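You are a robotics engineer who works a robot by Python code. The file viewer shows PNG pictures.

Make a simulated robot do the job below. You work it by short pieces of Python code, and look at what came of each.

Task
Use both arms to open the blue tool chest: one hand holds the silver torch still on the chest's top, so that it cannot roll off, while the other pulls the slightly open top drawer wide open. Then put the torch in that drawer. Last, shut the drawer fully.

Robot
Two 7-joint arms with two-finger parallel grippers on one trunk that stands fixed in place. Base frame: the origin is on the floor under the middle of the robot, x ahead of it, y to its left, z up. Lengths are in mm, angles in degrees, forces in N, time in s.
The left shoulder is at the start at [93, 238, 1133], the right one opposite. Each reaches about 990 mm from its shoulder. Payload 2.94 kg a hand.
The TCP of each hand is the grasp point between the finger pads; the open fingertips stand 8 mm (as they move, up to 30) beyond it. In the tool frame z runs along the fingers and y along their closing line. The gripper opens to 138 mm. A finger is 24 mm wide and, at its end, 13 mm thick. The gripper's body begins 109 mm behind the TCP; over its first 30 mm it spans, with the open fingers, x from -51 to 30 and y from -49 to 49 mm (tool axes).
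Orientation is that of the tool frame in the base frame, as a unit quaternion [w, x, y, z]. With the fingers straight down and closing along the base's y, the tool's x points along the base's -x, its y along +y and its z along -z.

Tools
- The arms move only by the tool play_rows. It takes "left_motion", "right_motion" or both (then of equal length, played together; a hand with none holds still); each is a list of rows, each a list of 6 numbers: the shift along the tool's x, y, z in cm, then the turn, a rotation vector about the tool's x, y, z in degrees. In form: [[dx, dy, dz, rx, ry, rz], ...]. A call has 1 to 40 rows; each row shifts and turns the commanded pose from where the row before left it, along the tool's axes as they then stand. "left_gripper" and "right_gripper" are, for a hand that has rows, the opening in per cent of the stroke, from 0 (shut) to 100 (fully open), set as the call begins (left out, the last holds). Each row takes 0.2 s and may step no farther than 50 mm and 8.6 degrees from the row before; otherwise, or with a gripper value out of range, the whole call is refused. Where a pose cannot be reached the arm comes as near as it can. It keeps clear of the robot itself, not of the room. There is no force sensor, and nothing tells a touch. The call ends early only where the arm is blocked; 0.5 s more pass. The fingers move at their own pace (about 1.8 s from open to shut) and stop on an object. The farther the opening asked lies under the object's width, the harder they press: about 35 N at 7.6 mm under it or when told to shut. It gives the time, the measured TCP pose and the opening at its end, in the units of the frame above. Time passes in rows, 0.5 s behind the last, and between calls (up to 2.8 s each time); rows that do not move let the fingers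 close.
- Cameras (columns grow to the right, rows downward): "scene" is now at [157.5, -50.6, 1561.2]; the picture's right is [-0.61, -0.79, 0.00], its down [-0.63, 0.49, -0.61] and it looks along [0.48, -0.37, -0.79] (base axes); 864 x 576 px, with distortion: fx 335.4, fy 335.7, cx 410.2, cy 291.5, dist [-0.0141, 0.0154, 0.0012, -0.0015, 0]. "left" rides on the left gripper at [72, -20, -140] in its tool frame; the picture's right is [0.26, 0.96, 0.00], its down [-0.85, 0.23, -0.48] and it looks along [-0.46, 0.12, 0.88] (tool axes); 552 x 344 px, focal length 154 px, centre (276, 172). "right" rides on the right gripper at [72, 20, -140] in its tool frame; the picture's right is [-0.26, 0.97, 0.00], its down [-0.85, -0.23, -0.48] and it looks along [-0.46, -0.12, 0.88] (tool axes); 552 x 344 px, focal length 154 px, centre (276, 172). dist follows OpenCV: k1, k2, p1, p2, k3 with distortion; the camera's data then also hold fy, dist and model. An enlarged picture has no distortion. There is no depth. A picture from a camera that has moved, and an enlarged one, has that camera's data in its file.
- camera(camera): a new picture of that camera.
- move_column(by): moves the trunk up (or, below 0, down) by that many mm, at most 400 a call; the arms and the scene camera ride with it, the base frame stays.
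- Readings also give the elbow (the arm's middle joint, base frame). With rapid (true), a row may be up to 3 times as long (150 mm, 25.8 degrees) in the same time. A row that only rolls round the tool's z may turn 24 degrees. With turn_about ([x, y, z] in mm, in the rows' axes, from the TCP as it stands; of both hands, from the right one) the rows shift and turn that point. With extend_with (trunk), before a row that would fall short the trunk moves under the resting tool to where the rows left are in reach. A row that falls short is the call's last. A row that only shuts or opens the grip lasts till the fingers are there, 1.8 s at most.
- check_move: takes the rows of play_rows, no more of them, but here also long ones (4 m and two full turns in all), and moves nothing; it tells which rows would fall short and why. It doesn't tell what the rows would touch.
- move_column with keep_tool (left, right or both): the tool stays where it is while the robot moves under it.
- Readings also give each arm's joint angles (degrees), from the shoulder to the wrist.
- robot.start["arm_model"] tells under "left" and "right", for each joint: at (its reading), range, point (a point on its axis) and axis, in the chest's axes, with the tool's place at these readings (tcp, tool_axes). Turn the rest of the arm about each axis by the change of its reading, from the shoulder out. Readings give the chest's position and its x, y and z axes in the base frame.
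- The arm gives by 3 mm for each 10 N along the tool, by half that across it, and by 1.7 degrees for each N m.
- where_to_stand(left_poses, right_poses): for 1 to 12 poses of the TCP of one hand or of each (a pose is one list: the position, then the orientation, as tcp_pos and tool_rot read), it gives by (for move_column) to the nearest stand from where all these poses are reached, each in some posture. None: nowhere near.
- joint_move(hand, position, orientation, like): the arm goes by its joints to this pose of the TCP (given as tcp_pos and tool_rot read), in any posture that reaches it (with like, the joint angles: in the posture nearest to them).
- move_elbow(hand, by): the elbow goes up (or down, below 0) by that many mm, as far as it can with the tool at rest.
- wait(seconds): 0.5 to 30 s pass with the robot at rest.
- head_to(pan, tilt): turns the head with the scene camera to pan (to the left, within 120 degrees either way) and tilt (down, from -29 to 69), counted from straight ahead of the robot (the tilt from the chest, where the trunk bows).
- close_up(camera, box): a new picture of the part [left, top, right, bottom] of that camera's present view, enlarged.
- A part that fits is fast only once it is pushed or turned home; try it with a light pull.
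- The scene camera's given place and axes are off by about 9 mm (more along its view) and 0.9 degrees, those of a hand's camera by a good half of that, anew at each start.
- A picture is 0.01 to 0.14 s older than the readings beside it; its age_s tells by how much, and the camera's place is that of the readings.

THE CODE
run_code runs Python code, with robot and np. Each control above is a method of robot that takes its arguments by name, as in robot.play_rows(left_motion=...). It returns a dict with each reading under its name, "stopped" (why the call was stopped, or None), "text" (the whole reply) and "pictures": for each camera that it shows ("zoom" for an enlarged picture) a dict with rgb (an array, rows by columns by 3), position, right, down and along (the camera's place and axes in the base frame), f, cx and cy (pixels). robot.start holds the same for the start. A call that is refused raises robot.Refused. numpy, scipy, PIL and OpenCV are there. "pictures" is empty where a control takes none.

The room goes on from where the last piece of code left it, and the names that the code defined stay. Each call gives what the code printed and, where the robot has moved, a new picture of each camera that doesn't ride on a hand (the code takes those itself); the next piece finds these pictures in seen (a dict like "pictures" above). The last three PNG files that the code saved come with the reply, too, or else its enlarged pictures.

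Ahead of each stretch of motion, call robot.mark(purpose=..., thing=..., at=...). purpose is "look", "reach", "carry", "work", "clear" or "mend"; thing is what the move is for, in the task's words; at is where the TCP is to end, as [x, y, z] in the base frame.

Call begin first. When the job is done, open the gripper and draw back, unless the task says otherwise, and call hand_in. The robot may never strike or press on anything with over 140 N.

Request:
begin()

```text
The code runs in /workdir/runs/start0.
time_s: 0.0
left_tcp_pos: [354.4, -8.8, 1266.1]
left_tool_rot: [0.0, 0.0, 1.0, 0.0]
left_grip_width: 137.9
left_joint angles: [129.6, 42.4, -57.2, 87.6, -52.4, 114.8, -91.2]
left_elbow: [387.1, 299.0, 1358.3]
right_tcp_pos: [191.5, -544.4, 1196.9]
right_tool_rot: [0.0, 0.0, 1.0, 0.0]
right_grip_width: 137.8
right_joint angles: [141.0, 25.5, 66.1, 119.7, 34.5, 93.8, 49.2]
right_elbow: [349.6, -229.1, 1404.1]
trunk travel left (down, up): [-275.0, 459.0]
chest position: [51.7, 0.2, 1103.8]
chest axes: [[0.9898, 0.0, -0.1427], [0.0, 1.0, 0.0002], [0.1427, -0.0002, 0.9898]]
head pan, tilt: [-37.7, 52.6]
at 0 s; pictures: scene
```

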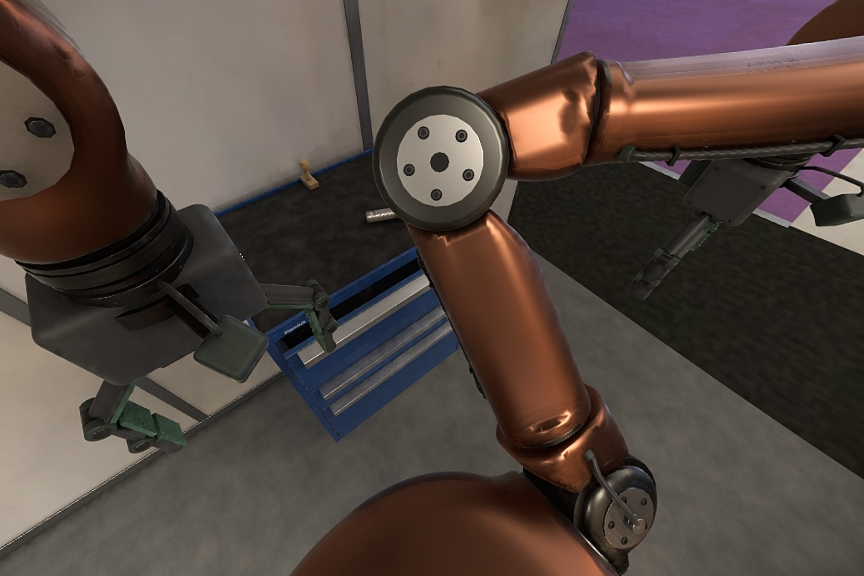

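```python
import json
from PIL import Image
print({k:v for k,v in robot.start.items() if k not in ('pictures','text')})
def save(p,name):
    Image.fromarray(p['rgb']).save(name)
P={}
for c in ['left','right','scene']:
    r=robot.camera(camera=c)
    p=r['pictures'][c]; P[c]=p
    print(c,{k:v for k,v in p.items() if k!='rgb'})
    if c!='scene':
        Image.fromarray(p['rgb']).resize((1104,688),Image.LANCZOS).save(c+'.png')
r=robot.close_up(camera='scene',box=[220,130,520,450])
print(r['text'])
z=r['pictures']['zoom']; print({k:v for k,v in z.items() if k!='rgb'}, z['rgb'].shape)
save(z,'zoom.png')
```

```text
{'stopped': None, 'time_s': 0.0, 'left_tcp_pos': [354.4, -8.8, 1266.1], 'left_tool_rot': [0.0, 0.0, 1.0, 0.0], 'left_grip_width': 137.9, 'left_joint angles': [129.6, 42.4, -57.2, 87.6, -52.4, 114.8, -91.2], 'left_elbow': [387.1, 299.0, 1358.3], 'right_tcp_pos': [191.5, -544.4, 1196.9], 'right_tool_rot': [0.0, 0.0, 1.0, 0.0], 'right_grip_width': 137.8, 'right_joint angles': [141.0, 25.5, 66.1, 119.7, 34.5, 93.8, 49.2], 'right_elbow': [349.6, -229.1, 1404.1], 'trunk travel left (down, up)': [-275.0, 459.0], 'chest position': [51.7, 0.2, 1103.8], 'chest axes': [[0.9898, 0.0, -0.1427], [0.0, 1.0, 0.0002], [0.1427, -0.0002, 0.9898]], 'head pan, tilt': [-37.7, 52.6], 'arm_model': {'left': {'at': [129.57, 42.37, -57.23, 87.6, -52.41, 114.84, -91.25], 'range': [[-66.0, 170.0], [-23.0, 147.0], [-147.0, 147.0], [2.0, 144.0], [-164.0, 164.0], [-115.0, 115.0], [-172.0, 172.0]], 'point': [[19.6, 175.1, 0.0], [36.5, 238.5, 34.2], [114.8, 265.0, 110.2], [295.4, 297.9, 300.0], [313.1, 206.3, 367.3], [239.0, -8.3, 456.5], [246.8, -8.4, 402.1]], 'axis': [[0.0001, -0.9554, -0.2953], [-0.6373, -0.2276, 0.7362], [-0.6974, -0.2362, -0.6767], [0.7134, -0.3199, -0.6235], [0.0399, 0.9069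, -0.4196], [0.9896, 0.0223, 0.1423], [-0.1424, 0.0011, 0.9898]], 'slides': [False, False, False, False, False, False, False], 'tcp': [275.6, -8.6, 202.2], 'tool_axes': [[-0.9898, -0.0006, -0.1424], [-0.0004, 1.0, -0.0011], [0.1424, -0.0011, -0.9898]]}, 'right': {'at': [141.01, 25.47, 66.11, 119.73, 34.55, 93.79, 49.25], 'range': [[-66.0, 170.0], [-23.0, 147.0], [-147.0, 147.0], [2.0, 144.0], [-164.0, 164.0], [-115.0, 115.0], [-172.0, 172.0]], 'point': [[19.6, -174.7, 0.1], [33.4, -237.2, 37.2], [103.3, -227.1, 124.5], [253.8, -229.5, 341.4], [192.3, -323.5, 366.3], [87.7, -543.9, 367.1], [95.5, -544.0, 312.7]], 'axis': [[-0.0001, -0.9553, 0.2957], [0.7775, -0.1861, -0.6008], [0.6223, 0.0898, 0.7776], [0.6741, -0.5664, -0.4741], [-0.6541, -0.7559, -0.0269], [0.7498, -0.6527, 0.1086], [0.1427, -0.0007, -0.9898]], 'slides': [False, False, False, False, False, False, False], 'tcp': [124.4, -544.1, 112.8], 'tool_axes': [[-0.9898, -0.0002, -0.1427], [-0.0001, 1.0, -0.0007], [0.1427, -0.0007, -0.9898]]}}}
left {'position': array([ 280.8,  -29.8, 1404.9]), 'right': array([-0.2615,  0.9652, -0.001 ]), 'down': array([0.8492, 0.2305, 0.4751]), 'along': array([ 0.4588,  0.1233, -0.88  ]), 'f': 153.5, 'cx': 276.0, 'cy': 172.0, 'age_s': 0.1}
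right {'position': array([ 117.5, -524.8, 1336.4]), 'right': array([2.595e-01, 9.657e-01, 2.000e-04]), 'down': array([ 0.8494, -0.2283,  0.4759]), 'along': array([ 0.4596, -0.1234, -0.8795]), 'f': 153.5, 'cx': 276.0, 'cy': 172.0, 'age_s': 0.077}
scene {'position': array([ 157.5,  -50.6, 1561.2]), 'right': array([-0.6114, -0.7913,  0.    ]), 'down': array([-0.6291,  0.486 , -0.6067]), 'along': array([ 0.4801, -0.371 , -0.7949]), 'f': 335.4, 'cx': 410.2, 'cy': 291.5, 'fy': 335.7, 'dist': array([-0.0141,  0.0154,  0.0012, -0.0015,  0.    ]), 'model': 'radial', 'age_s': 0.096}
1.79 times; it has an f, cx and cy of its own
{'position': array([ 157.5,  -50.6, 1561.2]), 'right': array([-0.6114, -0.7913,  0.    ]), 'down': array([-0.6291,  0.486 , -0.6067]), 'along': array([ 0.4801, -0.371 , -0.7949]), 'f': 601.8, 'cx': 503.6, 'cy': 291.2, 'age_s': 0.096} (576, 864, 3)
at 0 s; pictures: left.png, right.png, zoom.png
```

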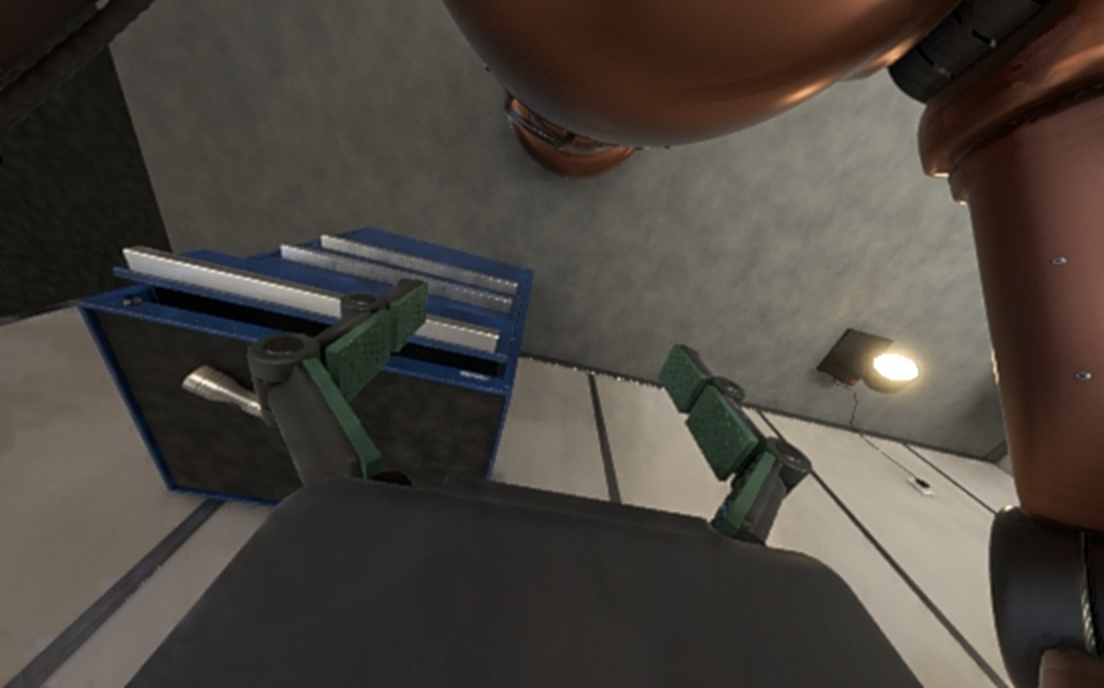

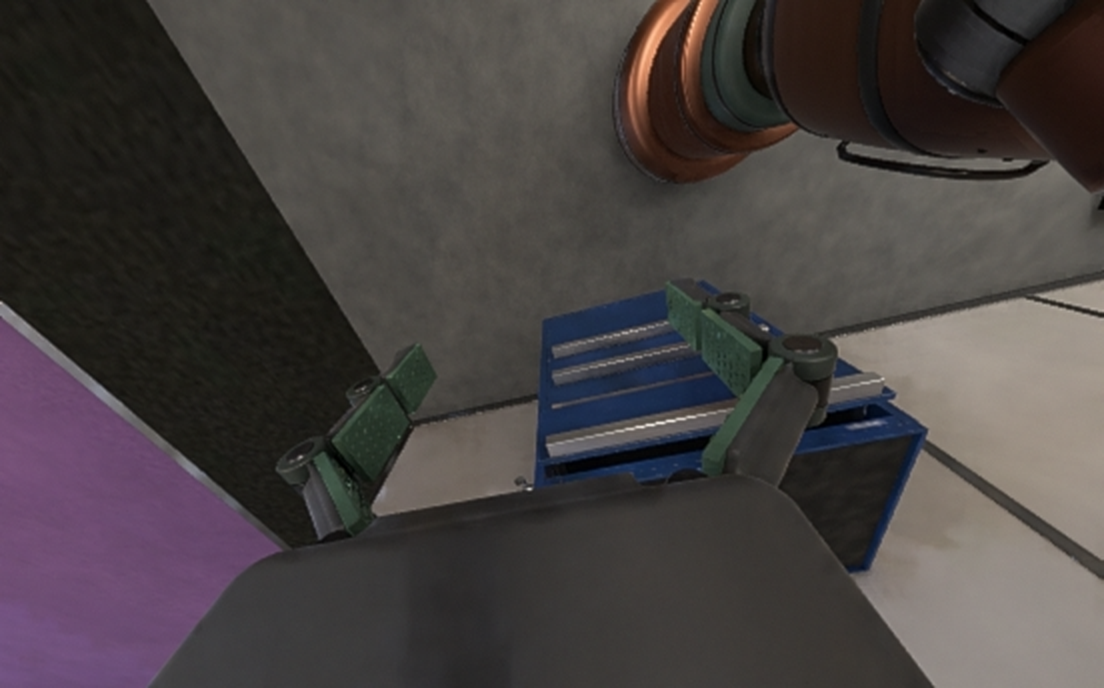

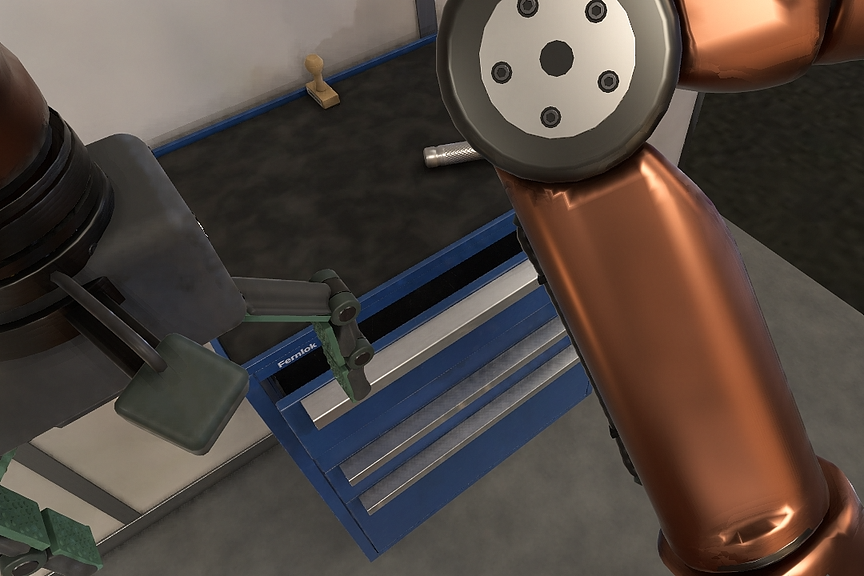

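```python
import cv2
from scipy.spatial.transform import Rotation as Rot
Z={}
def zoom(cam,box,name):
    r=robot.close_up(camera=cam,box=box)
    z=r['pictures']['zoom']; Z[name]=z
    save(z,name+'.png')
    print(name,z['rgb'].shape,z['f'],z['cx'],z['cy'])
    return z
def ray(p,u,v):
    if 'dist' in p:
        K=np.array([[p['f'],0,p['cx']],[0,p.get('fy',p['f']),p['cy']],[0,0,1]])
        x,y=cv2.undistortPoints(np.array([[[u,v]]],float),K,np.array(p['dist']))[0,0]
    else:
        x=(u-p['cx'])/p['f']; y=(v-p['cy'])/p['f']
    d=np.array(p['along'])+x*np.array(p['right'])+y*np.array(p['down'])
    return np.array(p['position'],float),d/np.linalg.norm(d)
def proj(p,X):
    d=np.array(X,float)-p['position']
    c=np.array([d@p['right'],d@p['down'],d@p['along']])
    if 'dist' in p:
        K=np.array([[p['f'],0,p['cx']],[0,p.get('fy',p['f']),p['cy']],[0,0,1]])
        return cv2.projectPoints(c.reshape(1,3),np.zeros(3),np.zeros(3),K,np.array(p['dist']))[0][0,0]
    return np.array([p['cx']+p['f']*c[0]/c[2],p['cy']+p['f']*c[1]/c[2]])
def tri(obs):
    A=np.zeros((3,3));b=np.zeros(3);rs=[]
    for p,u,v in obs:
        o,d=ray(p,u,v);M=np.eye(3)-np.outer(d,d);A+=M;b+=M@o;rs.append((o,M))
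    X=np.linalg.solve(A,b)
    return X.round(1),[round(float(np.linalg.norm(M@(X-o))),1) for o,M in rs]
def onz(p,u,v,z):
    o,d=ray(p,u,v);return (o+d*(z-o[2])/d[2]).round(1)
def onx(p,u,v,x):
    o,d=ray(p,u,v);return (o+d*(x-o[0])/d[0]).round(1)
zoom('left',[30,105,170,255],'l1')
zoom('left',[165,105,285,245],'l2')
zoom('scene',[250,280,380,400],'s1')
```

```text
l1 (344, 552, 3) 351.9 633.0 153.7
l2 (344, 552, 3) 377.1 401.3 164.6
s1 (576, 864, 3) 1610.2 889.0 55.5
at 0 s; pictures: l1.png, l2.png, s1.png
```

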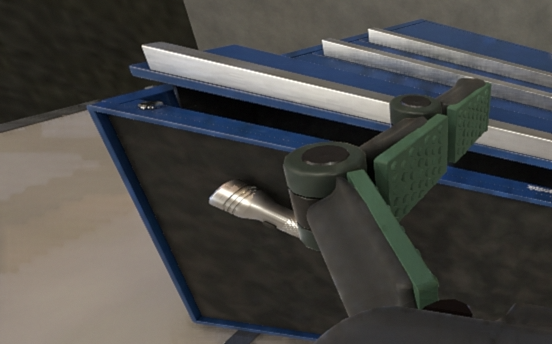

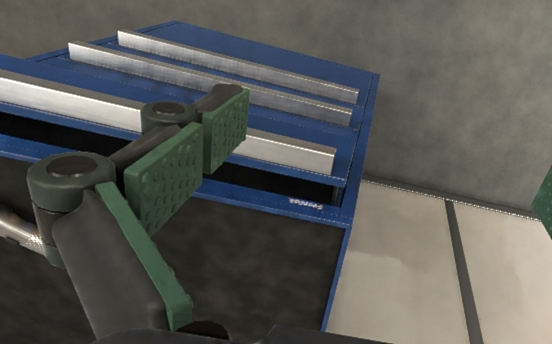

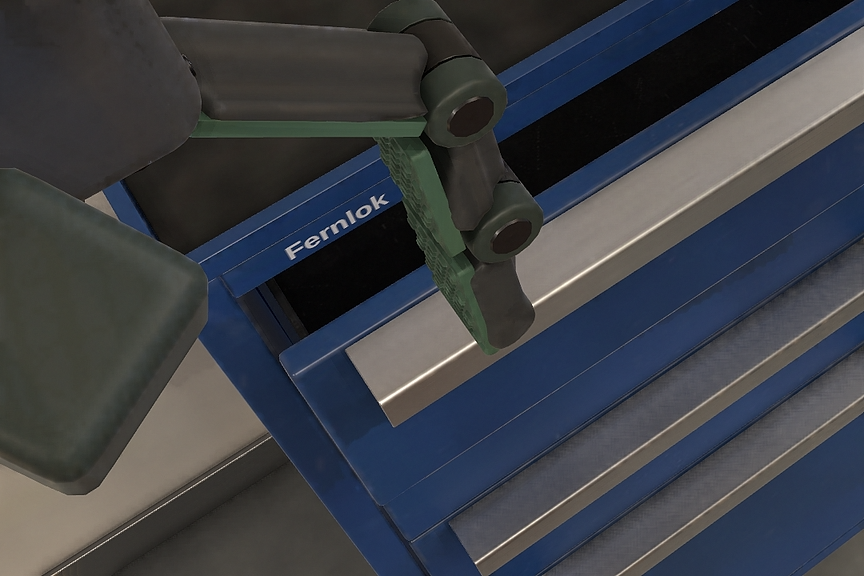

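```python
zoom('right',[245,150,365,255],'r1')
zoom('right',[370,160,480,295],'r2')
zoom('scene',[285,140,425,260],'s2')
```

```text
r1 (344, 552, 3) 502.8 181.0 72.1
r2 (344, 552, 3) 391.0 -103.7 30.6
s2 (576, 864, 3) 1603.6 696.0 726.5
at 0 s; pictures: r1.png, r2.png, s2.png
```

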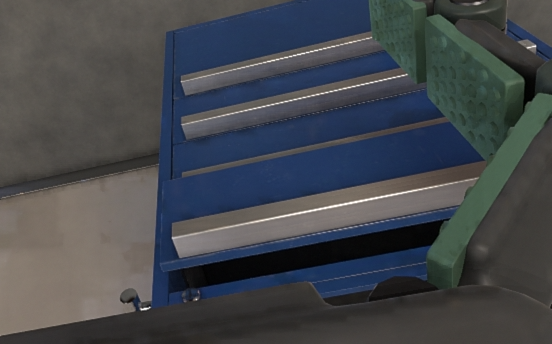

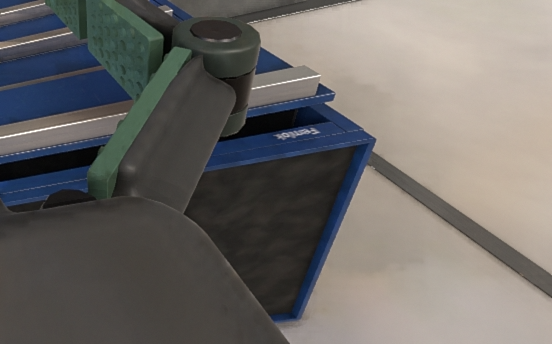

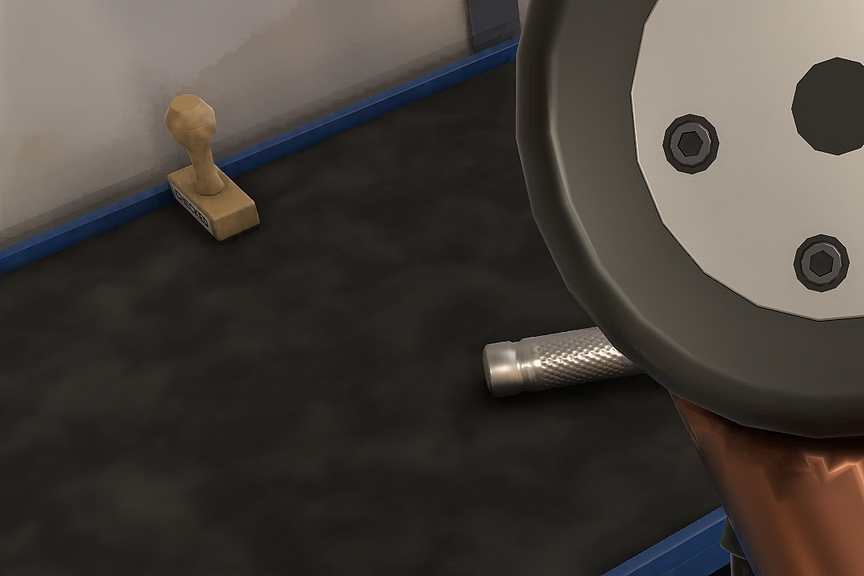

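```python
l1,l2,s1,r1,r2,s2=[Z[k] for k in ['l1','l2','s1','r1','r2','s2']]
print('top FL',tri([(l2,351,227),(r2,375,140),(s1,183,258)]))
print('drawer front TL',tri([(l2,347,183),(r2,335,96),(s1,280,358)]))
print('drawer front TR',tri([(l1,129,69),(r1,161,266)]))
print('handle L top back',tri([(l2,332,175),(s1,346,349)]))
print('handle L top front',tri([(l2,335,154),(r2,321,76),(s1,382,406)]))
print('handle L bottom front',tri([(l2,335,148),(r2,306,66),(s1,393,427)]))
print('handle R top back',tri([(l1,149,68),(r1,178,258)]))
print('handle R top front',tri([(l1,141,46),(r1,172,237)]))
print('logo',tri([(l2,307,203),(r2,297,134),(s1,337,226)]))
print('bottom FL',tri([(l2,380,73),(P['scene'],337,441)]))
print('bottom FR',tri([(l2,176,20),(r1,166,32)]))
print('lock',tri([(l1,148,105),(r1,192,294)]))
```

```text
top FL (array([630.7, -18.6, 956.1]), [8.2, 2.8, 9.1])
drawer front TL (array([588.5, -34.9, 910.5]), [3.4, 3.2, 5.6])
drawer front TR (array([ 589.8, -676.8,  914.9]), [1.3, 1.3])
handle L top back (array([720.2, -67.8, 678.1]), [4.9, 4.9])
handle L top front (array([543.9, -61.4, 910.2]), [3.8, 6.2, 8.8])
handle L bottom front (array([543.3, -62.4, 889.8]), [4.3, 4.6, 8.7])
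handle R top back (array([ 583.4, -653.7,  912.3]), [0.4, 0.4])
handle R top front (array([ 550.9, -652.4,  911.5]), [1.9, 1.9])
logo (array([628.9, -86.2, 925.1]), [4.1, 5.0, 8.2])
bottom FL (array([ 738.9,  -13.5, -298.9]), [5.6, 5.6])
bottom FR (array([ 644. , -708.4,   76.2]), [1.1, 1.1])
lock (array([ 630.7, -649.2,  930.4]), [2.4, 2.4])
at 0 s; pictures: none, as the robot has not moved
```

```python
for z in (945,955):
    print(z,'FR',onz(l1,88,106,z),'BR',onz(l1,194,322,z),'FL',onz(l2,351,227,z),onz(r2,375,140,z),'BL',onz(r2,298,319,z))
    print(' back edge scene',onz(s2,0,252,z),onz(s2,515,40,z),'front edge',onz(s2,605,575,z),onz(s2,722,508,z),onz(s1,190,252,z))
    print(' stamp',onz(s2,220,240,z),onz(s2,260,222,z))
for z in (955,965,975):
    print(z,'torch head',onz(l1,218,194,z),'mid',onz(l1,290,222,z),onz(l2,38,243,z),'tail',onz(s2,490,370,z),'scene mid',onz(s2,620,350,z))
zoom('left',[82,172,142,222],'l3')
zoom('scene',[355,190,415,240],'s3')
zoom('scene',[275,335,335,385],'s4')
```

```text
945 FR [ 646. -714.  945.] BR [1121.6 -714.9  945. ] FL [644.8 -11.  945. ] [649.9  -2.8 945. ] BL [1119.7   -5.9  945. ]
 back edge scene [1090.4 -222.2  945. ] [1099.8 -614.5  945. ] front edge [ 637.2 -361.4  945. ] [ 638.5 -440.   945. ] [631.7 -28.  945. ]
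 stamp [1017.4 -336.6  945. ] [1018.8 -365.6  945. ]
955 FR [ 638.1 -699.2  955. ] BR [1103.3 -700.   955. ] FL [636.9 -11.4 955. ] [636.3 -16.2 955. ] BL [1094.1  -19.2  955. ]
 back edge scene [1075.2 -219.4  955. ] [1084.5 -605.3  955. ] front edge [ 629.4 -356.3  955. ] [ 630.6 -433.6  955. ] [624.  -28.4 955. ]
 stamp [1003.5 -332.   955. ] [1004.8 -360.5  955. ]
955 torch head [ 752.5 -569.3  955. ] mid [ 783.1 -471.7  955. ] [ 792.4 -467.2  955. ] tail [ 799.  -397.2  955. ] scene mid [ 767.7 -466.5  955. ]
965 torch head [ 742.1 -557.3  965. ] mid [ 772.  -461.8  965. ] [ 781.  -457.5  965. ] tail [ 788.5 -391.5  965. ] scene mid [ 757.6 -459.6  965. ]
975 torch head [ 731.6 -545.3  975. ] mid [ 760.8 -452.   975. ] [ 769.7 -447.8  975. ] tail [ 777.9 -385.8  975. ] scene mid [ 747.6 -452.7  975. ]
l3 (344, 552, 3) 1055.8 1404.3 0.0
s3 (576, 864, 3) 3855.5 721.8 1168.2
s4 (576, 864, 3) 3868.4 1644.5 -501.1
at 0 s; pictures: l3.png, s3.png, s4.png
```

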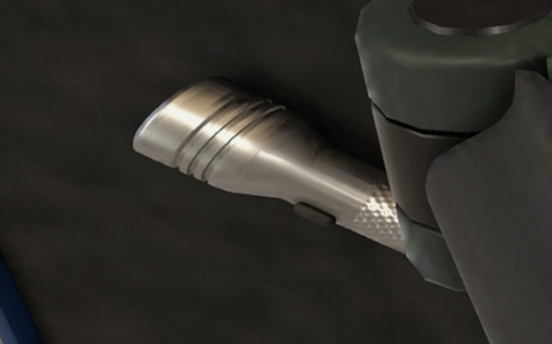

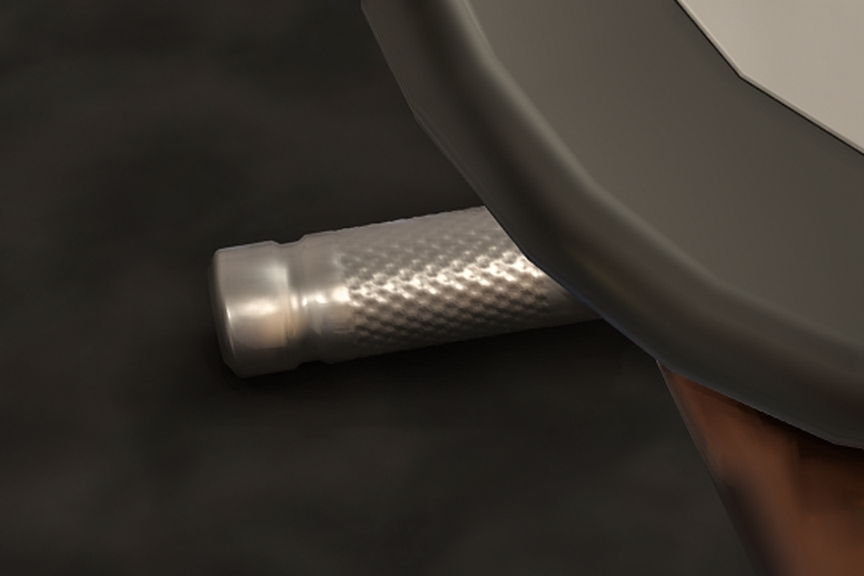

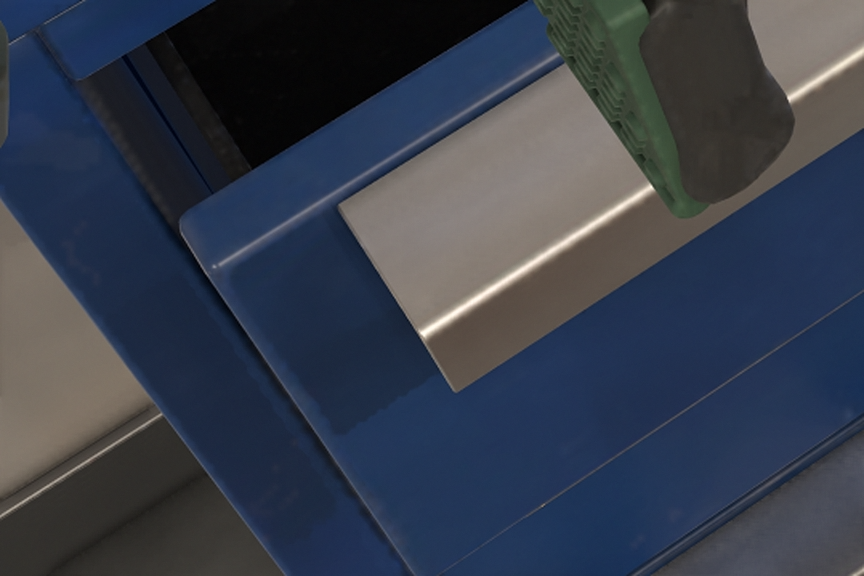

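```python
s4=Z['s4']; s3=Z['s3']; l3=Z['l3']
for z in (905,915):
    print(z,'front top back',onz(s4,182,215,z),'front top front',onz(s4,216,267,z),'handle back',onz(s4,340,207,z-4),'handle front',onz(s4,420,337,z-4))
    xh=onz(s4,420,337,z-4)[0]; xf=onz(s4,216,267,z)[0]
    print('  lip bottom',onx(s4,456,392,xh),'drawer bottom',onx(s4,542,506,xf),'handle back on front',onx(s4,340,207,xf))
def q2R(q): return Rot.from_quat([q[1],q[2],q[3],q[0]]).as_matrix()
def R2q(R):
    x,y,z,w=Rot.from_matrix(R).as_quat(); return [float(w),float(x),float(y),float(z)]
def axes(z,y):
    z=np.array(z,float);z/=np.linalg.norm(z);y=np.array(y,float);y-=z*(y@z);y/=np.linalg.norm(y)
    return np.column_stack([np.cross(y,z),y,z])
def rows_from(poses):
    out=[]
    for (p0,R0),(p1,R1) in zip(poses[:-1],poses[1:]):
        d=R0.T@(np.array(p1)-np.array(p0))/10; r=Rot.from_matrix(R0.T@R1).as_rotvec(degrees=True)
        out.append([float(v) for v in np.r_[d,r]])
    return out
S=robot.start
cmd={h:(np.array(S[h+'_tcp_pos']),q2R(S[h+'_tool_rot'])) for h in('left','right')}
def Rh(yaw,pitch,sgn):
    a=np.radians(yaw);b=np.radians(pitch)
    return axes([np.cos(a)*np.cos(b),-np.sin(a)*np.cos(b),-np.sin(b)],[0,0,sgn])
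R=Rh(60,0,1)
r=robot.check_move(left_motion=rows_from([cmd['left'],([500,-60,950],R),([550,-110,900],R),([250,-110,900],R)]))
print(r)
```

```text
905 front top back [587.7 -37.5 905. ] front top front [574.  -37.9 905. ] handle back [573.7 -61.7 901. ] handle front [540.5 -61.5 901. ]
  lip bottom [540.5 -62.1 876.1] drawer bottom [574.  -66.7 752.2] handle back on front [574.  -61.7 900.5]
915 front top back [581.2 -37.7 915. ] front top front [567.6 -38.1 915. ] handle back [567.4 -61.5 911. ] handle front [534.7 -61.3 911. ]
  lip bottom [534.7 -61.9 886.5] drawer bottom [567.6 -66.4 764.7] handle back on front [567.6 -61.5 910.7]
{'stopped': None, 'text': 'left hand would fall short: row 1, 2, 3 (row 1: joint 1, 4 at its end (1 is at the shoulder); short by 134.0 mm and 61.0 degrees; the last pose is in reach with the trunk moved by 150.0 mm; with extend_with the robot looks for a place from which the rows are in reach)', 'left hand would fall short': 'row 1, 2, 3 (row 1: joint 1, 4 at its end (1 is at the shoulder); short by 134.0 mm and 61.0 degrees; the last pose is in reach with the trunk moved by 150.0 mm; with extend_with the robot looks for a place from which the rows are in reach)', 'pictures': {}}
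at 0 s; pictures: scene
```

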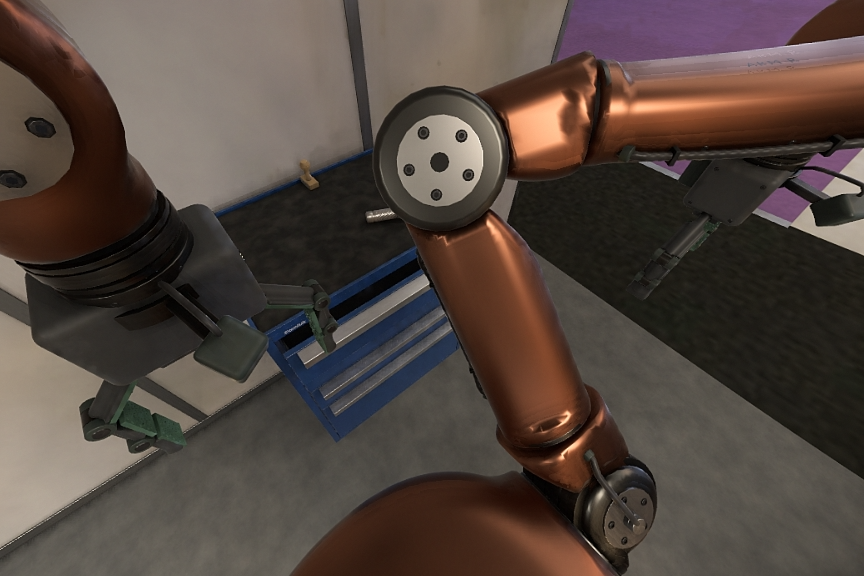

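```python
from scipy.optimize import least_squares
AM=S['arm_model']
chest=[np.array(S['chest position']),np.array(S['chest axes']).T]
def fk(h,q,ch=None,full=False):
    ch=ch or chest
    m=AM[h];R=np.eye(3);t=np.zeros(3);pts=[]
    for i in range(7):
        a=np.array(m['axis'][i]);a=a/np.linalg.norm(a);p=np.array(m['point'][i])
        pts.append(R@p+t)
        Ri=Rot.from_rotvec(a*np.radians(q[i]-m['at'][i])).as_matrix()
        t=R@(p-Ri@p)+t;R=R@Ri
    p=R@np.array(m['tcp'])+t;Rt=R@np.array(m['tool_axes']).T
    p=ch[0]+ch[1]@p;Rt=ch[1]@Rt
    if full: return p,Rt,[ch[0]+ch[1]@x for x in pts]
    return p,Rt
for h in('left','right'):
    p,R,pts=fk(h,S[h+'_joint angles'],full=True);print(p.round(1),R.round(3).tolist());print(np.round(pts))
def ik(h,p,R,q0,ch=None,w=0.02,qref=None):
    rg=np.array(AM[h]['range']);qref=np.array(q0 if qref is None else qref,float)
    def f(q):
        pp,RR=fk(h,q,ch)
        return np.r_[pp-p,Rot.from_matrix(RR.T@R).as_rotvec(degrees=True)*4,w*(q-qref)]
    s=least_squares(f,np.clip(q0,rg[:,0]+1.1,rg[:,1]-1.1),bounds=(rg[:,0]+1,rg[:,1]-1),max_nfev=60)
    return s.x,np.linalg.norm(s.fun[:6])
# where_to_stand for the candidate grips
def pose(p,R): return [float(v) for v in p]+R2q(R)
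Rt=axes([0.15,0,-1],[0.96,0.28,0])
for yaw in (45,60,75,90):
  for sgn in (1,-1):
    R=Rh(yaw,0,sgn)
    out=[]
    for xe in (330,280,230):
        r=robot.where_to_stand(left_poses=[pose([545,-85,900],R),pose([400,-85,900],R),pose([xe,-85,900],R)])
        out.append(r['text'])
    print(yaw,sgn,out)
```

```text
[ 353.2   -8.5 1265. ] [[-1.0, -0.001, 0.0], [-0.001, 1.0, -0.002], [-0.0, -0.002, -1.0]]
[[  71.  175. 1101.]
 [  93.  239. 1132.]
 [ 181.  265. 1197.]
 [ 387.  298. 1359.]
 [ 414.  207. 1423.]
 [ 353.   -8. 1522.]
 [ 353.   -8. 1467.]]
[ 190.7 -543.9 1197.6] [[-1.0, -0.001, -0.001], [-0.001, 1.0, 0.0], [0.001, 0.0, -1.0]]
[[  71. -175. 1101.]
 [  90. -237. 1136.]
 [ 172. -227. 1212.]
 [ 352. -230. 1405.]
 [ 294. -324. 1439.]
 [ 191. -544. 1455.]
 [ 191. -544. 1400.]]
45 1 ['by: 100.0', 'by: 200.0', 'by: 300.0']
45 -1 ['by: 100.0', 'by: 200.0', 'by: 300.0']
60 1 ['by: 0.0', 'by: 100.0', 'by: 200.0']
60 -1 ['by: 100.0', 'by: 200.0', 'by: 200.0']
75 1 ['by: 0.0', 'by: 0.0', 'by: 100.0']
75 -1 ['by: 0.0', 'by: 100.0', 'by: 200.0']
90 1 ['by: 0.0', 'by: 0.0', 'by: 100.0']
90 -1 ['by: 0.0', 'by: 0.0', 'by: 100.0']
at 0 s; pictures: scene
```

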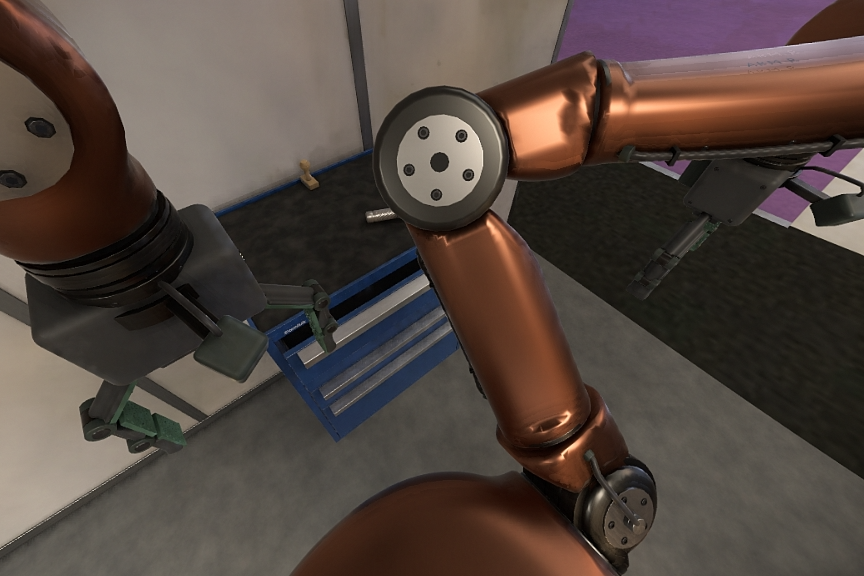

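```python
pl,pr=P['left'],P['right']
print('left cam chest tangent',[onz(pl,330,73,z) for z in (1150,1100,1000,900,800,700)])
print('base',onz(pl,287,89,0),onz(pl,287,89,100))
def ony(p,u,v,y):
    o,d=ray(p,u,v);return (o+d*(y-o[1])/d[1]).round(1)
for uv in [(680,182),(745,160),(795,130),(830,138),(880,148),(960,156),(1030,160)]:
    print(uv,ony(pr,uv[0]/2,uv[1]/2,0),ony(pr,uv[0]/2,uv[1]/2,-40))
def Rtorch(tilt,ax=(0.28,0.96)):
    n=np.array([ax[1],-ax[0],0]);n/=np.linalg.norm(n);t=np.radians(tilt)
    return axes(n*np.sin(t)+np.array([0,0,-np.cos(t)]),-n)
for tilt in (0,6,12,18):
  for yaw,xe in ((60,280),(60,230),(75,230),(75,190),(45,230)):
    R=Rh(yaw,0,1)
    r=robot.where_to_stand(left_poses=[pose([545,-85,900],R),pose([400,-85,900],R),pose([xe,-85,900],R)],
        right_poses=[pose([770,-455,985],Rtorch(tilt)),pose([760,-455,1060],Rtorch(tilt)),pose([480,-430,800],Rtorch(tilt))])
    print(tilt,yaw,xe,r['text'])
```

```text
left cam chest tangent [array([ 241.9,   37.7, 1150. ]), array([ 234.3,   50.9, 1100. ]), array([ 219.1,   77.4, 1000. ]), array([203.8, 103.9, 900. ]), array([188.6, 130.3, 800. ]), array([173.4, 156.8, 700. ])]
base [257.2  54.    0. ] [258.9  48.1 100. ]
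(680, 182) [ 274.5    0.  -148. ] [262.5 -40.  -34.8]
(745, 160) [213.6   0.  351.5] [206.3 -40.  426.5]
(795, 130) [165.3   0.  542.1] [161.7 -40.  602.6]
(830, 138) [189.8   0.  640.8] [184.3 -40.  693.8]
(880, 148) [214.4   0.  747.4] [207.  -40.  792.3]
(960, 156) [232.3   0.  863.7] [223.5 -40.  899.8]
(1030, 160) [240.2   0.  933.6] [230.8 -40.  964.3]
0 60 280 by: None
0 60 230 by: None
0 75 230 by: None
0 75 190 by: None
0 45 230 by: None
6 60 280 by: None
6 60 230 by: None
6 75 230 by: None
6 75 190 by: None
6 45 230 by: None
12 60 280 by: 100.0
12 60 230 by: None
12 75 230 by: 100.0
12 75 190 by: None
12 45 230 by: None
18 60 280 by: 100.0
18 60 230 by: 200.0
18 75 230 by: 100.0
18 75 190 by: 200.0
18 45 230 by: None
at 0 s; pictures: scene
```

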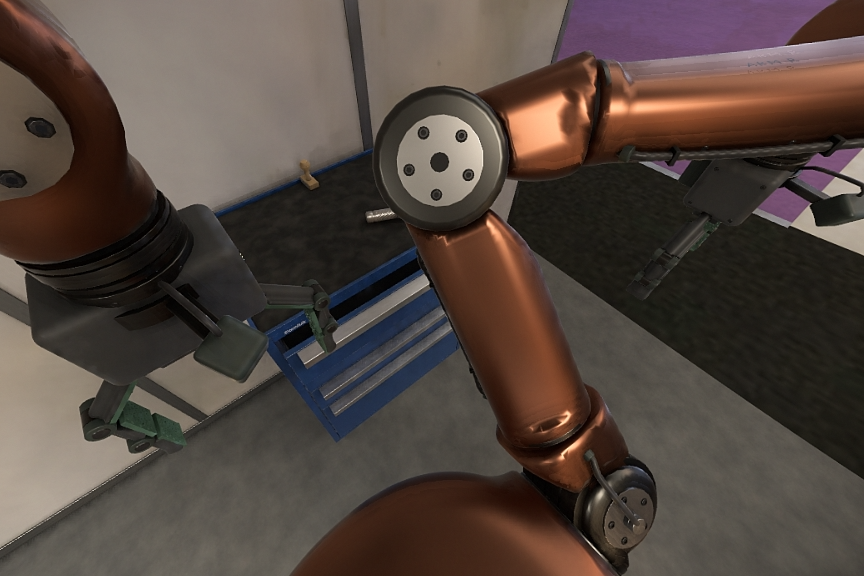

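```python
ps=P['scene']
for z in (1200,1100,1000,900):
    print(z,[onz(ps,u,v,z)[:2].tolist() for u,v in [(295,574),(330,525),(370,494),(410,478),(450,473),(500,477),(560,520),(610,565)]])
for z in (1200,1100,1000,900):
    print(z,[onz(pl,u/2,v/2,z)[:2].tolist() for u,v in [(445,2),(490,65),(540,115),(600,138),(660,146),(740,132),(830,88),(930,22)]])
zoom('right',[290,0,552,130],'r3')
zoom('left',[200,0,552,150],'l4')
```

```text
1200 [[202.1, 34.5], [213.4, -4.4], [211.5, -45.4], [199.1, -82.7], [178.9, -115.7], [147.1, -151.2], [90.9, -168.6], [46.6, -176.3]]
1100 [[214.5, 58.0], [228.9, 8.4], [226.4, -43.9], [210.6, -91.6], [184.8, -133.7], [144.2, -179.0], [72.4, -201.3], [15.9, -211.1]]
1000 [[226.9, 81.6], [244.4, 21.2], [241.3, -42.5], [222.1, -100.5], [190.8, -151.7], [141.3, -206.9], [54.0, -234.0], [-14.8, -245.9]]
900 [[239.2, 105.1], [259.9, 34.0], [256.3, -41.0], [233.6, -109.4], [196.7, -169.7], [138.4, -234.7], [35.5, -266.7], [-45.5, -280.7]]
1200 [[223.2, -98.1], [240.2, -73.7], [253.5, -44.1], [254.8, -9.4], [249.6, 24.4], [232.0, 64.3], [202.8, 99.4], [168.8, 129.1]]
1100 [[195.1, -131.5], [220.3, -95.1], [240.2, -51.1], [242.2, 0.6], [234.3, 50.9], [208.2, 110.3], [164.7, 162.4], [114.2, 206.7]]
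1000 [[167.0, -164.8], [200.5, -116.6], [226.9, -58.1], [229.5, 10.6], [219.1, 77.4], [184.4, 156.2], [126.7, 225.5], [59.5, 284.2]]
900 [[138.9, -198.2], [180.7, -138.0], [213.5, -65.1], [216.8, 20.5], [203.8, 103.9], [160.6, 202.1], [88.6, 288.5], [4.9, 361.8]]
r3 (344, 552, 3) 323.3 -29.5 362.4
l4 (344, 552, 3) 240.7 119.2 269.7
at 0 s; pictures: r3.png, l4.png
```

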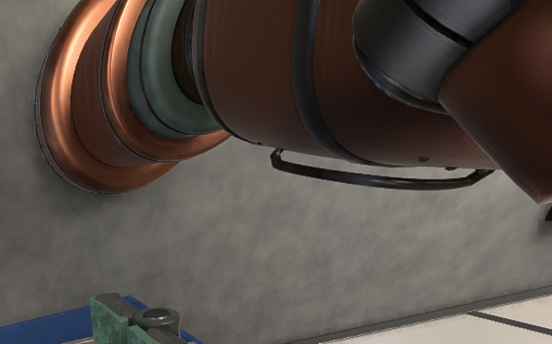

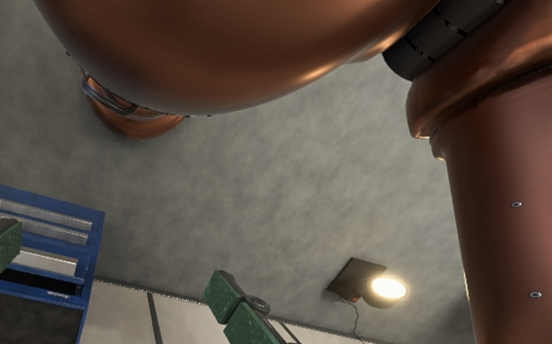

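```python
ch2=[np.array([35,0,1224.]),Rot.from_euler('y',5,degrees=True).as_matrix()]
rng=np.random.default_rng(0)
def sols(h,p,R,ch,n=25):
    rg=np.array(AM[h]['range']);out=[]
    for i in range(n):
        q0=rng.uniform(rg[:,0]*0.8,rg[:,1]*0.8)
        q,e=ik(h,np.array(p,float),R,q0,ch,w=0.002)
        if e<1: out.append(q)
    return out
np.set_printoptions(suppress=True,linewidth=170,precision=1)
for sgn in (1,-1):
  for p in ([530,-10,900],[270,-85,900]):
    print(sgn,p)
    ss=sols('left',p,Rh(72,0,sgn),ch2,14)
    for q in sorted(ss,key=lambda q:q[0]):
        print('  ',q.round(0),fk('left',q,ch2,True)[2][3].round(0))
```

```text
1 [530, -10, 900]
   [   8.   16.  -13.  113.   90.  -53. -153.] [110. 340. 861.]
   [ 10.  15. -15.  90. -75.  54.   1.] [120. 333. 861.]
   [  11.  -22.   18.  112.   67.  -94. -161.] [114. 114. 876.]
   [ 11.  20. -22.  91. -68.  48.  -2.] [129. 365. 872.]
   [ 11.  21. -22.  91. -68.  48.  -2.] [130. 366. 872.]
   [ 11.  21. -23.  91. -67.  47.  -2.] [131. 368. 873.]
   [ 12.  23. -25.  91. -65.  45.  -3.] [134. 377. 877.]
   [ 23.  42. -54.  99. -17.  24. -35.] [196. 471. 951.]
   [ 24.  43. -56. 100. -12.  23. -39.] [201. 475. 957.]
   [  55.   55.  -82.   96. -141.  -31.  114.] [ 326.  492. 1100.]
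1 [270, -85, 900]
   [ -35.   -2.  -27.  139.   69.  -65. -166.] [-165.  205.  916.]
   [ -32.    6.  -31.  140.   70.  -56. -163.] [-154.  258.  907.]
   [-27.  12. -30. 118. -90.  48.  -6.] [-127.  300.  895.]
   [-26.  12. -31. 118. -89.  47.  -6.] [-125.  305.  895.]
   [-23.  18. -35. 119. -85.  40.  -7.] [-107.  339.  893.]
   [ -7.  36. -59. 122. -51.  11. -31.] [ -2. 450. 909.]
   [ -4.  38. -64. 124. -36.   6. -47.] [ 12. 460. 914.]
   [ -3.  40. -67. 132.   6.  -2. -90.] [ 18. 468. 919.]
   [ 14.  48. -63. 136. 158.   5. 139.] [133. 505. 957.]
   [  21.   48.  -74.  122. -122.  -13.   60.] [166. 501. 964.]
-1 [530, -10, 900]
   [  8.  15. -13. 113.  90. -54.  27.] [109. 337. 860.]
   [ 20.  41. -36. 112. 117. -25.  16.] [185. 471. 946.]
   [ 22.  42. -38. 112. 121. -23.  13.] [193. 477. 954.]
   [ 23.  42. -52.  99. -20.  25. 147.] [193. 468. 947.]
   [  46.   54.  -67.  100. -163.  -24.  -49.] [ 292.  502. 1063.]
   [ 47.  55. -84. 113.  60.  24.  81.] [ 289.  507. 1067.]
   [  50.   55.  -74.   98. -152.  -27.  -58.] [ 308.  499. 1080.]
   [  55.   55.  -81.   96. -143.  -30.  -65.] [ 323.  494. 1097.]
   [  67.   53. -100.   93. -123.  -40.  -78.] [ 361.  471. 1139.]
-1 [270, -85, 900]
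   [-39. -10. -24. 139.  68. -75.  11.] [-167.  151.  930.]
   [-37.  -6. -25. 139.  69. -70.  13.] [-167.  180.  922.]
   [-26.  17. -37. 140.  69. -43.  23.] [-123.  333.  900.]
   [ -5.  39. -64. 136.  28.  -6.  69.] [  8. 464. 918.]
   [ -4.  39. -64. 125. -35.   6. 132.] [ 12. 460. 914.]
   [ -4.  40. -67. 134.  12.  -3.  85.] [ 16. 467. 919.]
   [ -3.  40. -67. 133.   7.  -2.  90.] [ 18. 468. 919.]
   [ -3.  40. -67. 129. -11.   1. 108.] [ 19. 466. 918.]
   [  14.   47.  -63.  126. -153.   -4.  -90.] [133. 501. 953.]
   [  20.   48.  -74.  122. -122.  -13. -120.] [166. 501. 964.]
   [ 22.  50. -75. 140. 128.  15. -11.] [171. 509. 974.]
   [ 32.  51. -87. 141. 117.  26.   1.] [221. 503. 996.]
   [  47.   46. -108.  120.  -95.  -41. -140.] [ 297.  466. 1023.]
at 0 s; pictures: none, as the robot has not moved
```

```python
def upd(r):
    global chest,last
    last=r
    if 'chest position' in r: chest=[np.array(r['chest position']),np.array(r['chest axes']).T]
    print({k:v for k,v in r.items() if k not in('pictures','text')})
robot.mark(purpose='reach',thing='silver torch and top drawer handle',at=[354,-9,1266])
r=robot.move_column(by=120,keep_tool='both'); upd(r); print(r['text'])
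```

```text
{'stopped': None, 'time_s': 2.5, 'left_tcp_pos': [354.6, -8.9, 1265.7], 'left_tool_rot': [-0.001, 0.0, 1.0, 0.0], 'left_grip_width': 137.9, 'left_joint angles': [114.8, 42.9, -61.7, 99.9, -59.8, 103.9, -91.0], 'left_elbow': [384.4, 322.8, 1423.2], 'right_tcp_pos': [190.2, -544.0, 1197.6], 'right_tool_rot': [-0.001, 0.0, 1.0, 0.0], 'right_grip_width': 137.8, 'right_joint angles': [129.7, 22.3, 81.1, 134.1, 47.1, 81.3, 47.9], 'right_elbow': [356.6, -228.3, 1486.9], 'trunk travel left (down, up)': [-395.0, 339.0], 'chest position': [22.1, -1.8, 1221.2], 'chest axes': [[0.9982, 0.0, -0.0605], [0.0, 1.0, 0.0002], [0.0605, -0.0002, 0.9982]], 'head pan, tilt': [-37.7, 52.6]}
time_s: 2.5
left_tcp_pos: [354.6, -8.9, 1265.7]
left_tool_rot: [-0.001, 0.0, 1.0, 0.0]
left_grip_width: 137.9
left_joint angles: [114.8, 42.9, -61.7, 99.9, -59.8, 103.9, -91.0]
left_elbow: [384.4, 322.8, 1423.2]
right_tcp_pos: [190.2, -544.0, 1197.6]
right_tool_rot: [-0.001, 0.0, 1.0, 0.0]
right_grip_width: 137.8
right_joint angles: [129.7, 22.3, 81.1, 134.1, 47.1, 81.3, 47.9]
right_elbow: [356.6, -228.3, 1486.9]
trunk travel left (down, up): [-395.0, 339.0]
chest position: [22.1, -1.8, 1221.2]
chest axes: [[0.9982, 0.0, -0.0605], [0.0, 1.0, 0.0002], [0.0605, -0.0002, 0.9982]]
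head pan, tilt: [-37.7, 52.6]
at 2 s; pictures: scene
```

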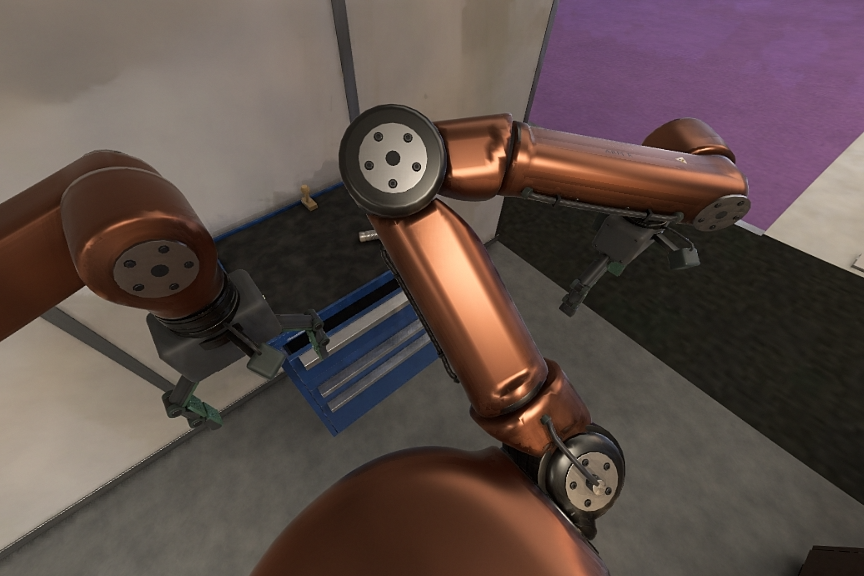

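```python
def meas(h,r=None):
    r=r or last
    return np.array(r[h+'_tcp_pos']),q2R(r[h+'_tool_rot'])
zoom('left',[310,160,430,280],'lf1')
zoom('right',[125,160,245,280],'rf1')
zoom('scene',[140,280,350,440],'s5')
print({k:v for k,v in Z['lf1'].items() if k!='rgb'})
```

```text
lf1 (344, 552, 3) 439.9 6.5 34.4
rf1 (344, 552, 3) 439.9 536.9 34.4
s5 (576, 864, 3) 1206.2 1025.4 42.1
{'position': array([ 281.2,  -30. , 1404.6]), 'right': array([-0.3,  1. , -0. ]), 'down': array([0.8, 0.2, 0.5]), 'along': array([ 0.5,  0.1, -0.9]), 'f': 439.9, 'cx': 6.5, 'cy': 34.4, 'age_s': 0.089}
at 2 s; pictures: lf1.png, rf1.png, s5.png
```

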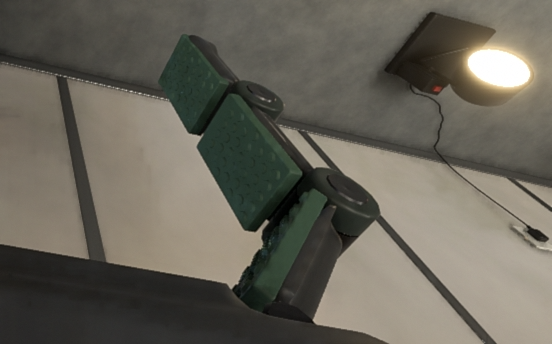

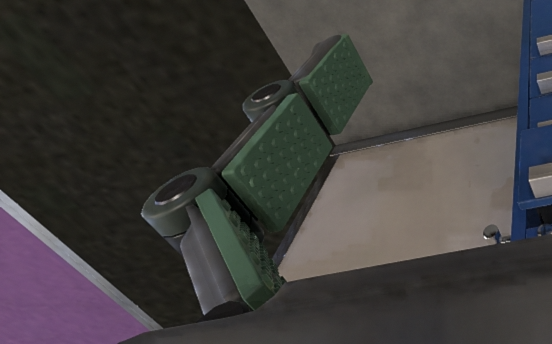

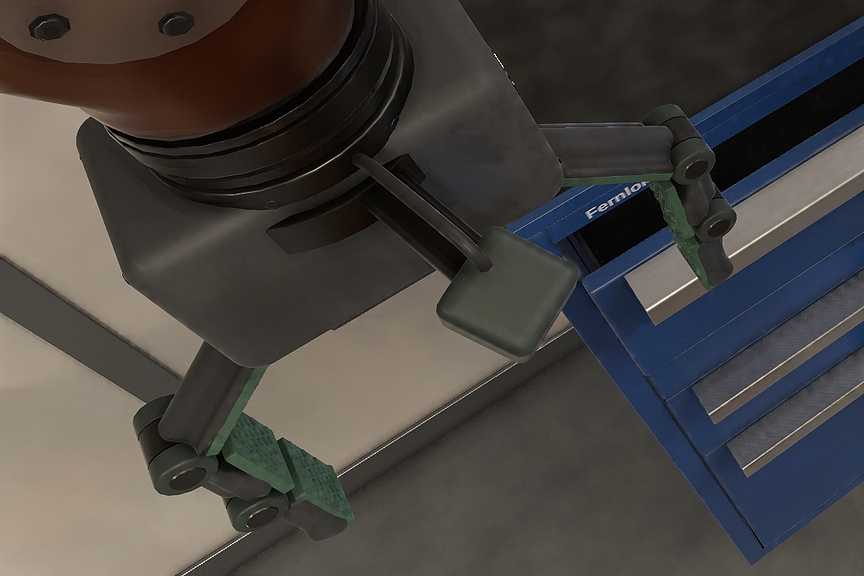

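```python
def ontool(p,u,v,h,ax,val,ps=None):
    o,d=ray(p,u,v);pp,R=ps or meas(h);o=R.T@(o-pp);d=R.T@d
    return (o+d*(val-o[ax])/d[ax]).round(1)
for n,uv in dict(tipA=(184,34),tipB=(158,82),d1A=(226,84),d1B=(190,133),m0A=(231,95),m0B=(197,147),m1A=(290,172),m1B=(246,230)).items():
    print(n,ontool(Z['lf1'],*uv,'left',1,69))
for n,uv in dict(tipA=(345,34),tipB=(374,81),d1A=(306,84),d1B=(338,134),m0A=(298,94),m0B=(334,146),m1A=(232,174),m1B=(279,232)).items():
    print(n,ontool(Z['rf1'],*uv,'right',1,-69))
print('knuckles',ontool(Z['lf1'],260,90,'left',0,14),ontool(Z['lf1'],345,188,'left',0,15),ontool(Z['lf1'],378,208,'left',0,15),ontool(Z['lf1'],281,101,'left',0,14))
# right arm
qr0=np.array(last['right_joint angles']);ql0=np.array(last['left_joint angles'])
for tilt in (10,13,16):
    for p in ([770,-455,985],[750,-450,1070]):
        q,e=ik('right',np.array(p,float),Rtorch(tilt),[90,20,40,60,0,80,-20])
        print(tilt,p,q,e,fk('right',q,None,True)[2][3])
```

```text
tipA [11.6 69.  15.9]
tipB [-12.7  69.   16.4]
d1A [ 13.1  69.  -20.8]
d1B [-10.6  69.  -18.2]
m0A [ 12.1  69.  -25.5]
m0B [-10.9  69.  -25.1]
m1A [ 12.4  69.  -58.2]
m1B [ -9.6  69.  -58.6]
tipA [ 15.2 -69.    4.2]
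tipB [ -8.1 -69.    6.3]
d1A [ 14.8 -69.  -27.5]
d1B [ -6.  -69.  -27.4]
m0A [ 14.8 -69.  -32.7]
m0B [ -7.  -69.  -31.9]
m1A [ 15.2 -69.  -64.5]
m1B [ -5.6 -69.  -64.7]
knuckles [ 14.   80.6 -21.2] [ 15.   79.1 -63.2] [ 15.   84.2 -67.9] [ 14.   85.8 -25.3]
10 [770, -455, 985] [ 98.9  12.6 116.4  59.9  88.4  76.2  53. ] 0.009588022130710468 [ 439.7 -228.7 1261.9]
10 [750, -450, 1070] [105.3  11.  111.5  66.6  86.7  83.4  50.1] 0.009375873225394332 [ 433.6 -205.8 1304. ]
13 [770, -455, 985] [ 99.5   9.9 116.5  65.6  91.7  73.5  49.4] 0.010057903656335956 [ 438.6 -210.5 1260.9]
13 [750, -450, 1070] [105.7   8.5 111.4  71.7  89.6  81.   47.1] 0.0100035650229512 [ 432.  -189.6 1301.7]
16 [770, -455, 985] [ 99.8   7.5 116.4  70.5  95.5  71.3  46. ] 0.011718435899419512 [ 437.  -194.4 1258. ]
16 [750, -450, 1070] [105.9   6.2 111.2  76.3  92.9  78.9  44.3] 0.011322742148543518 [ 430.2 -175.  1298. ]
at 2 s; pictures: none, as the robot has not moved
```

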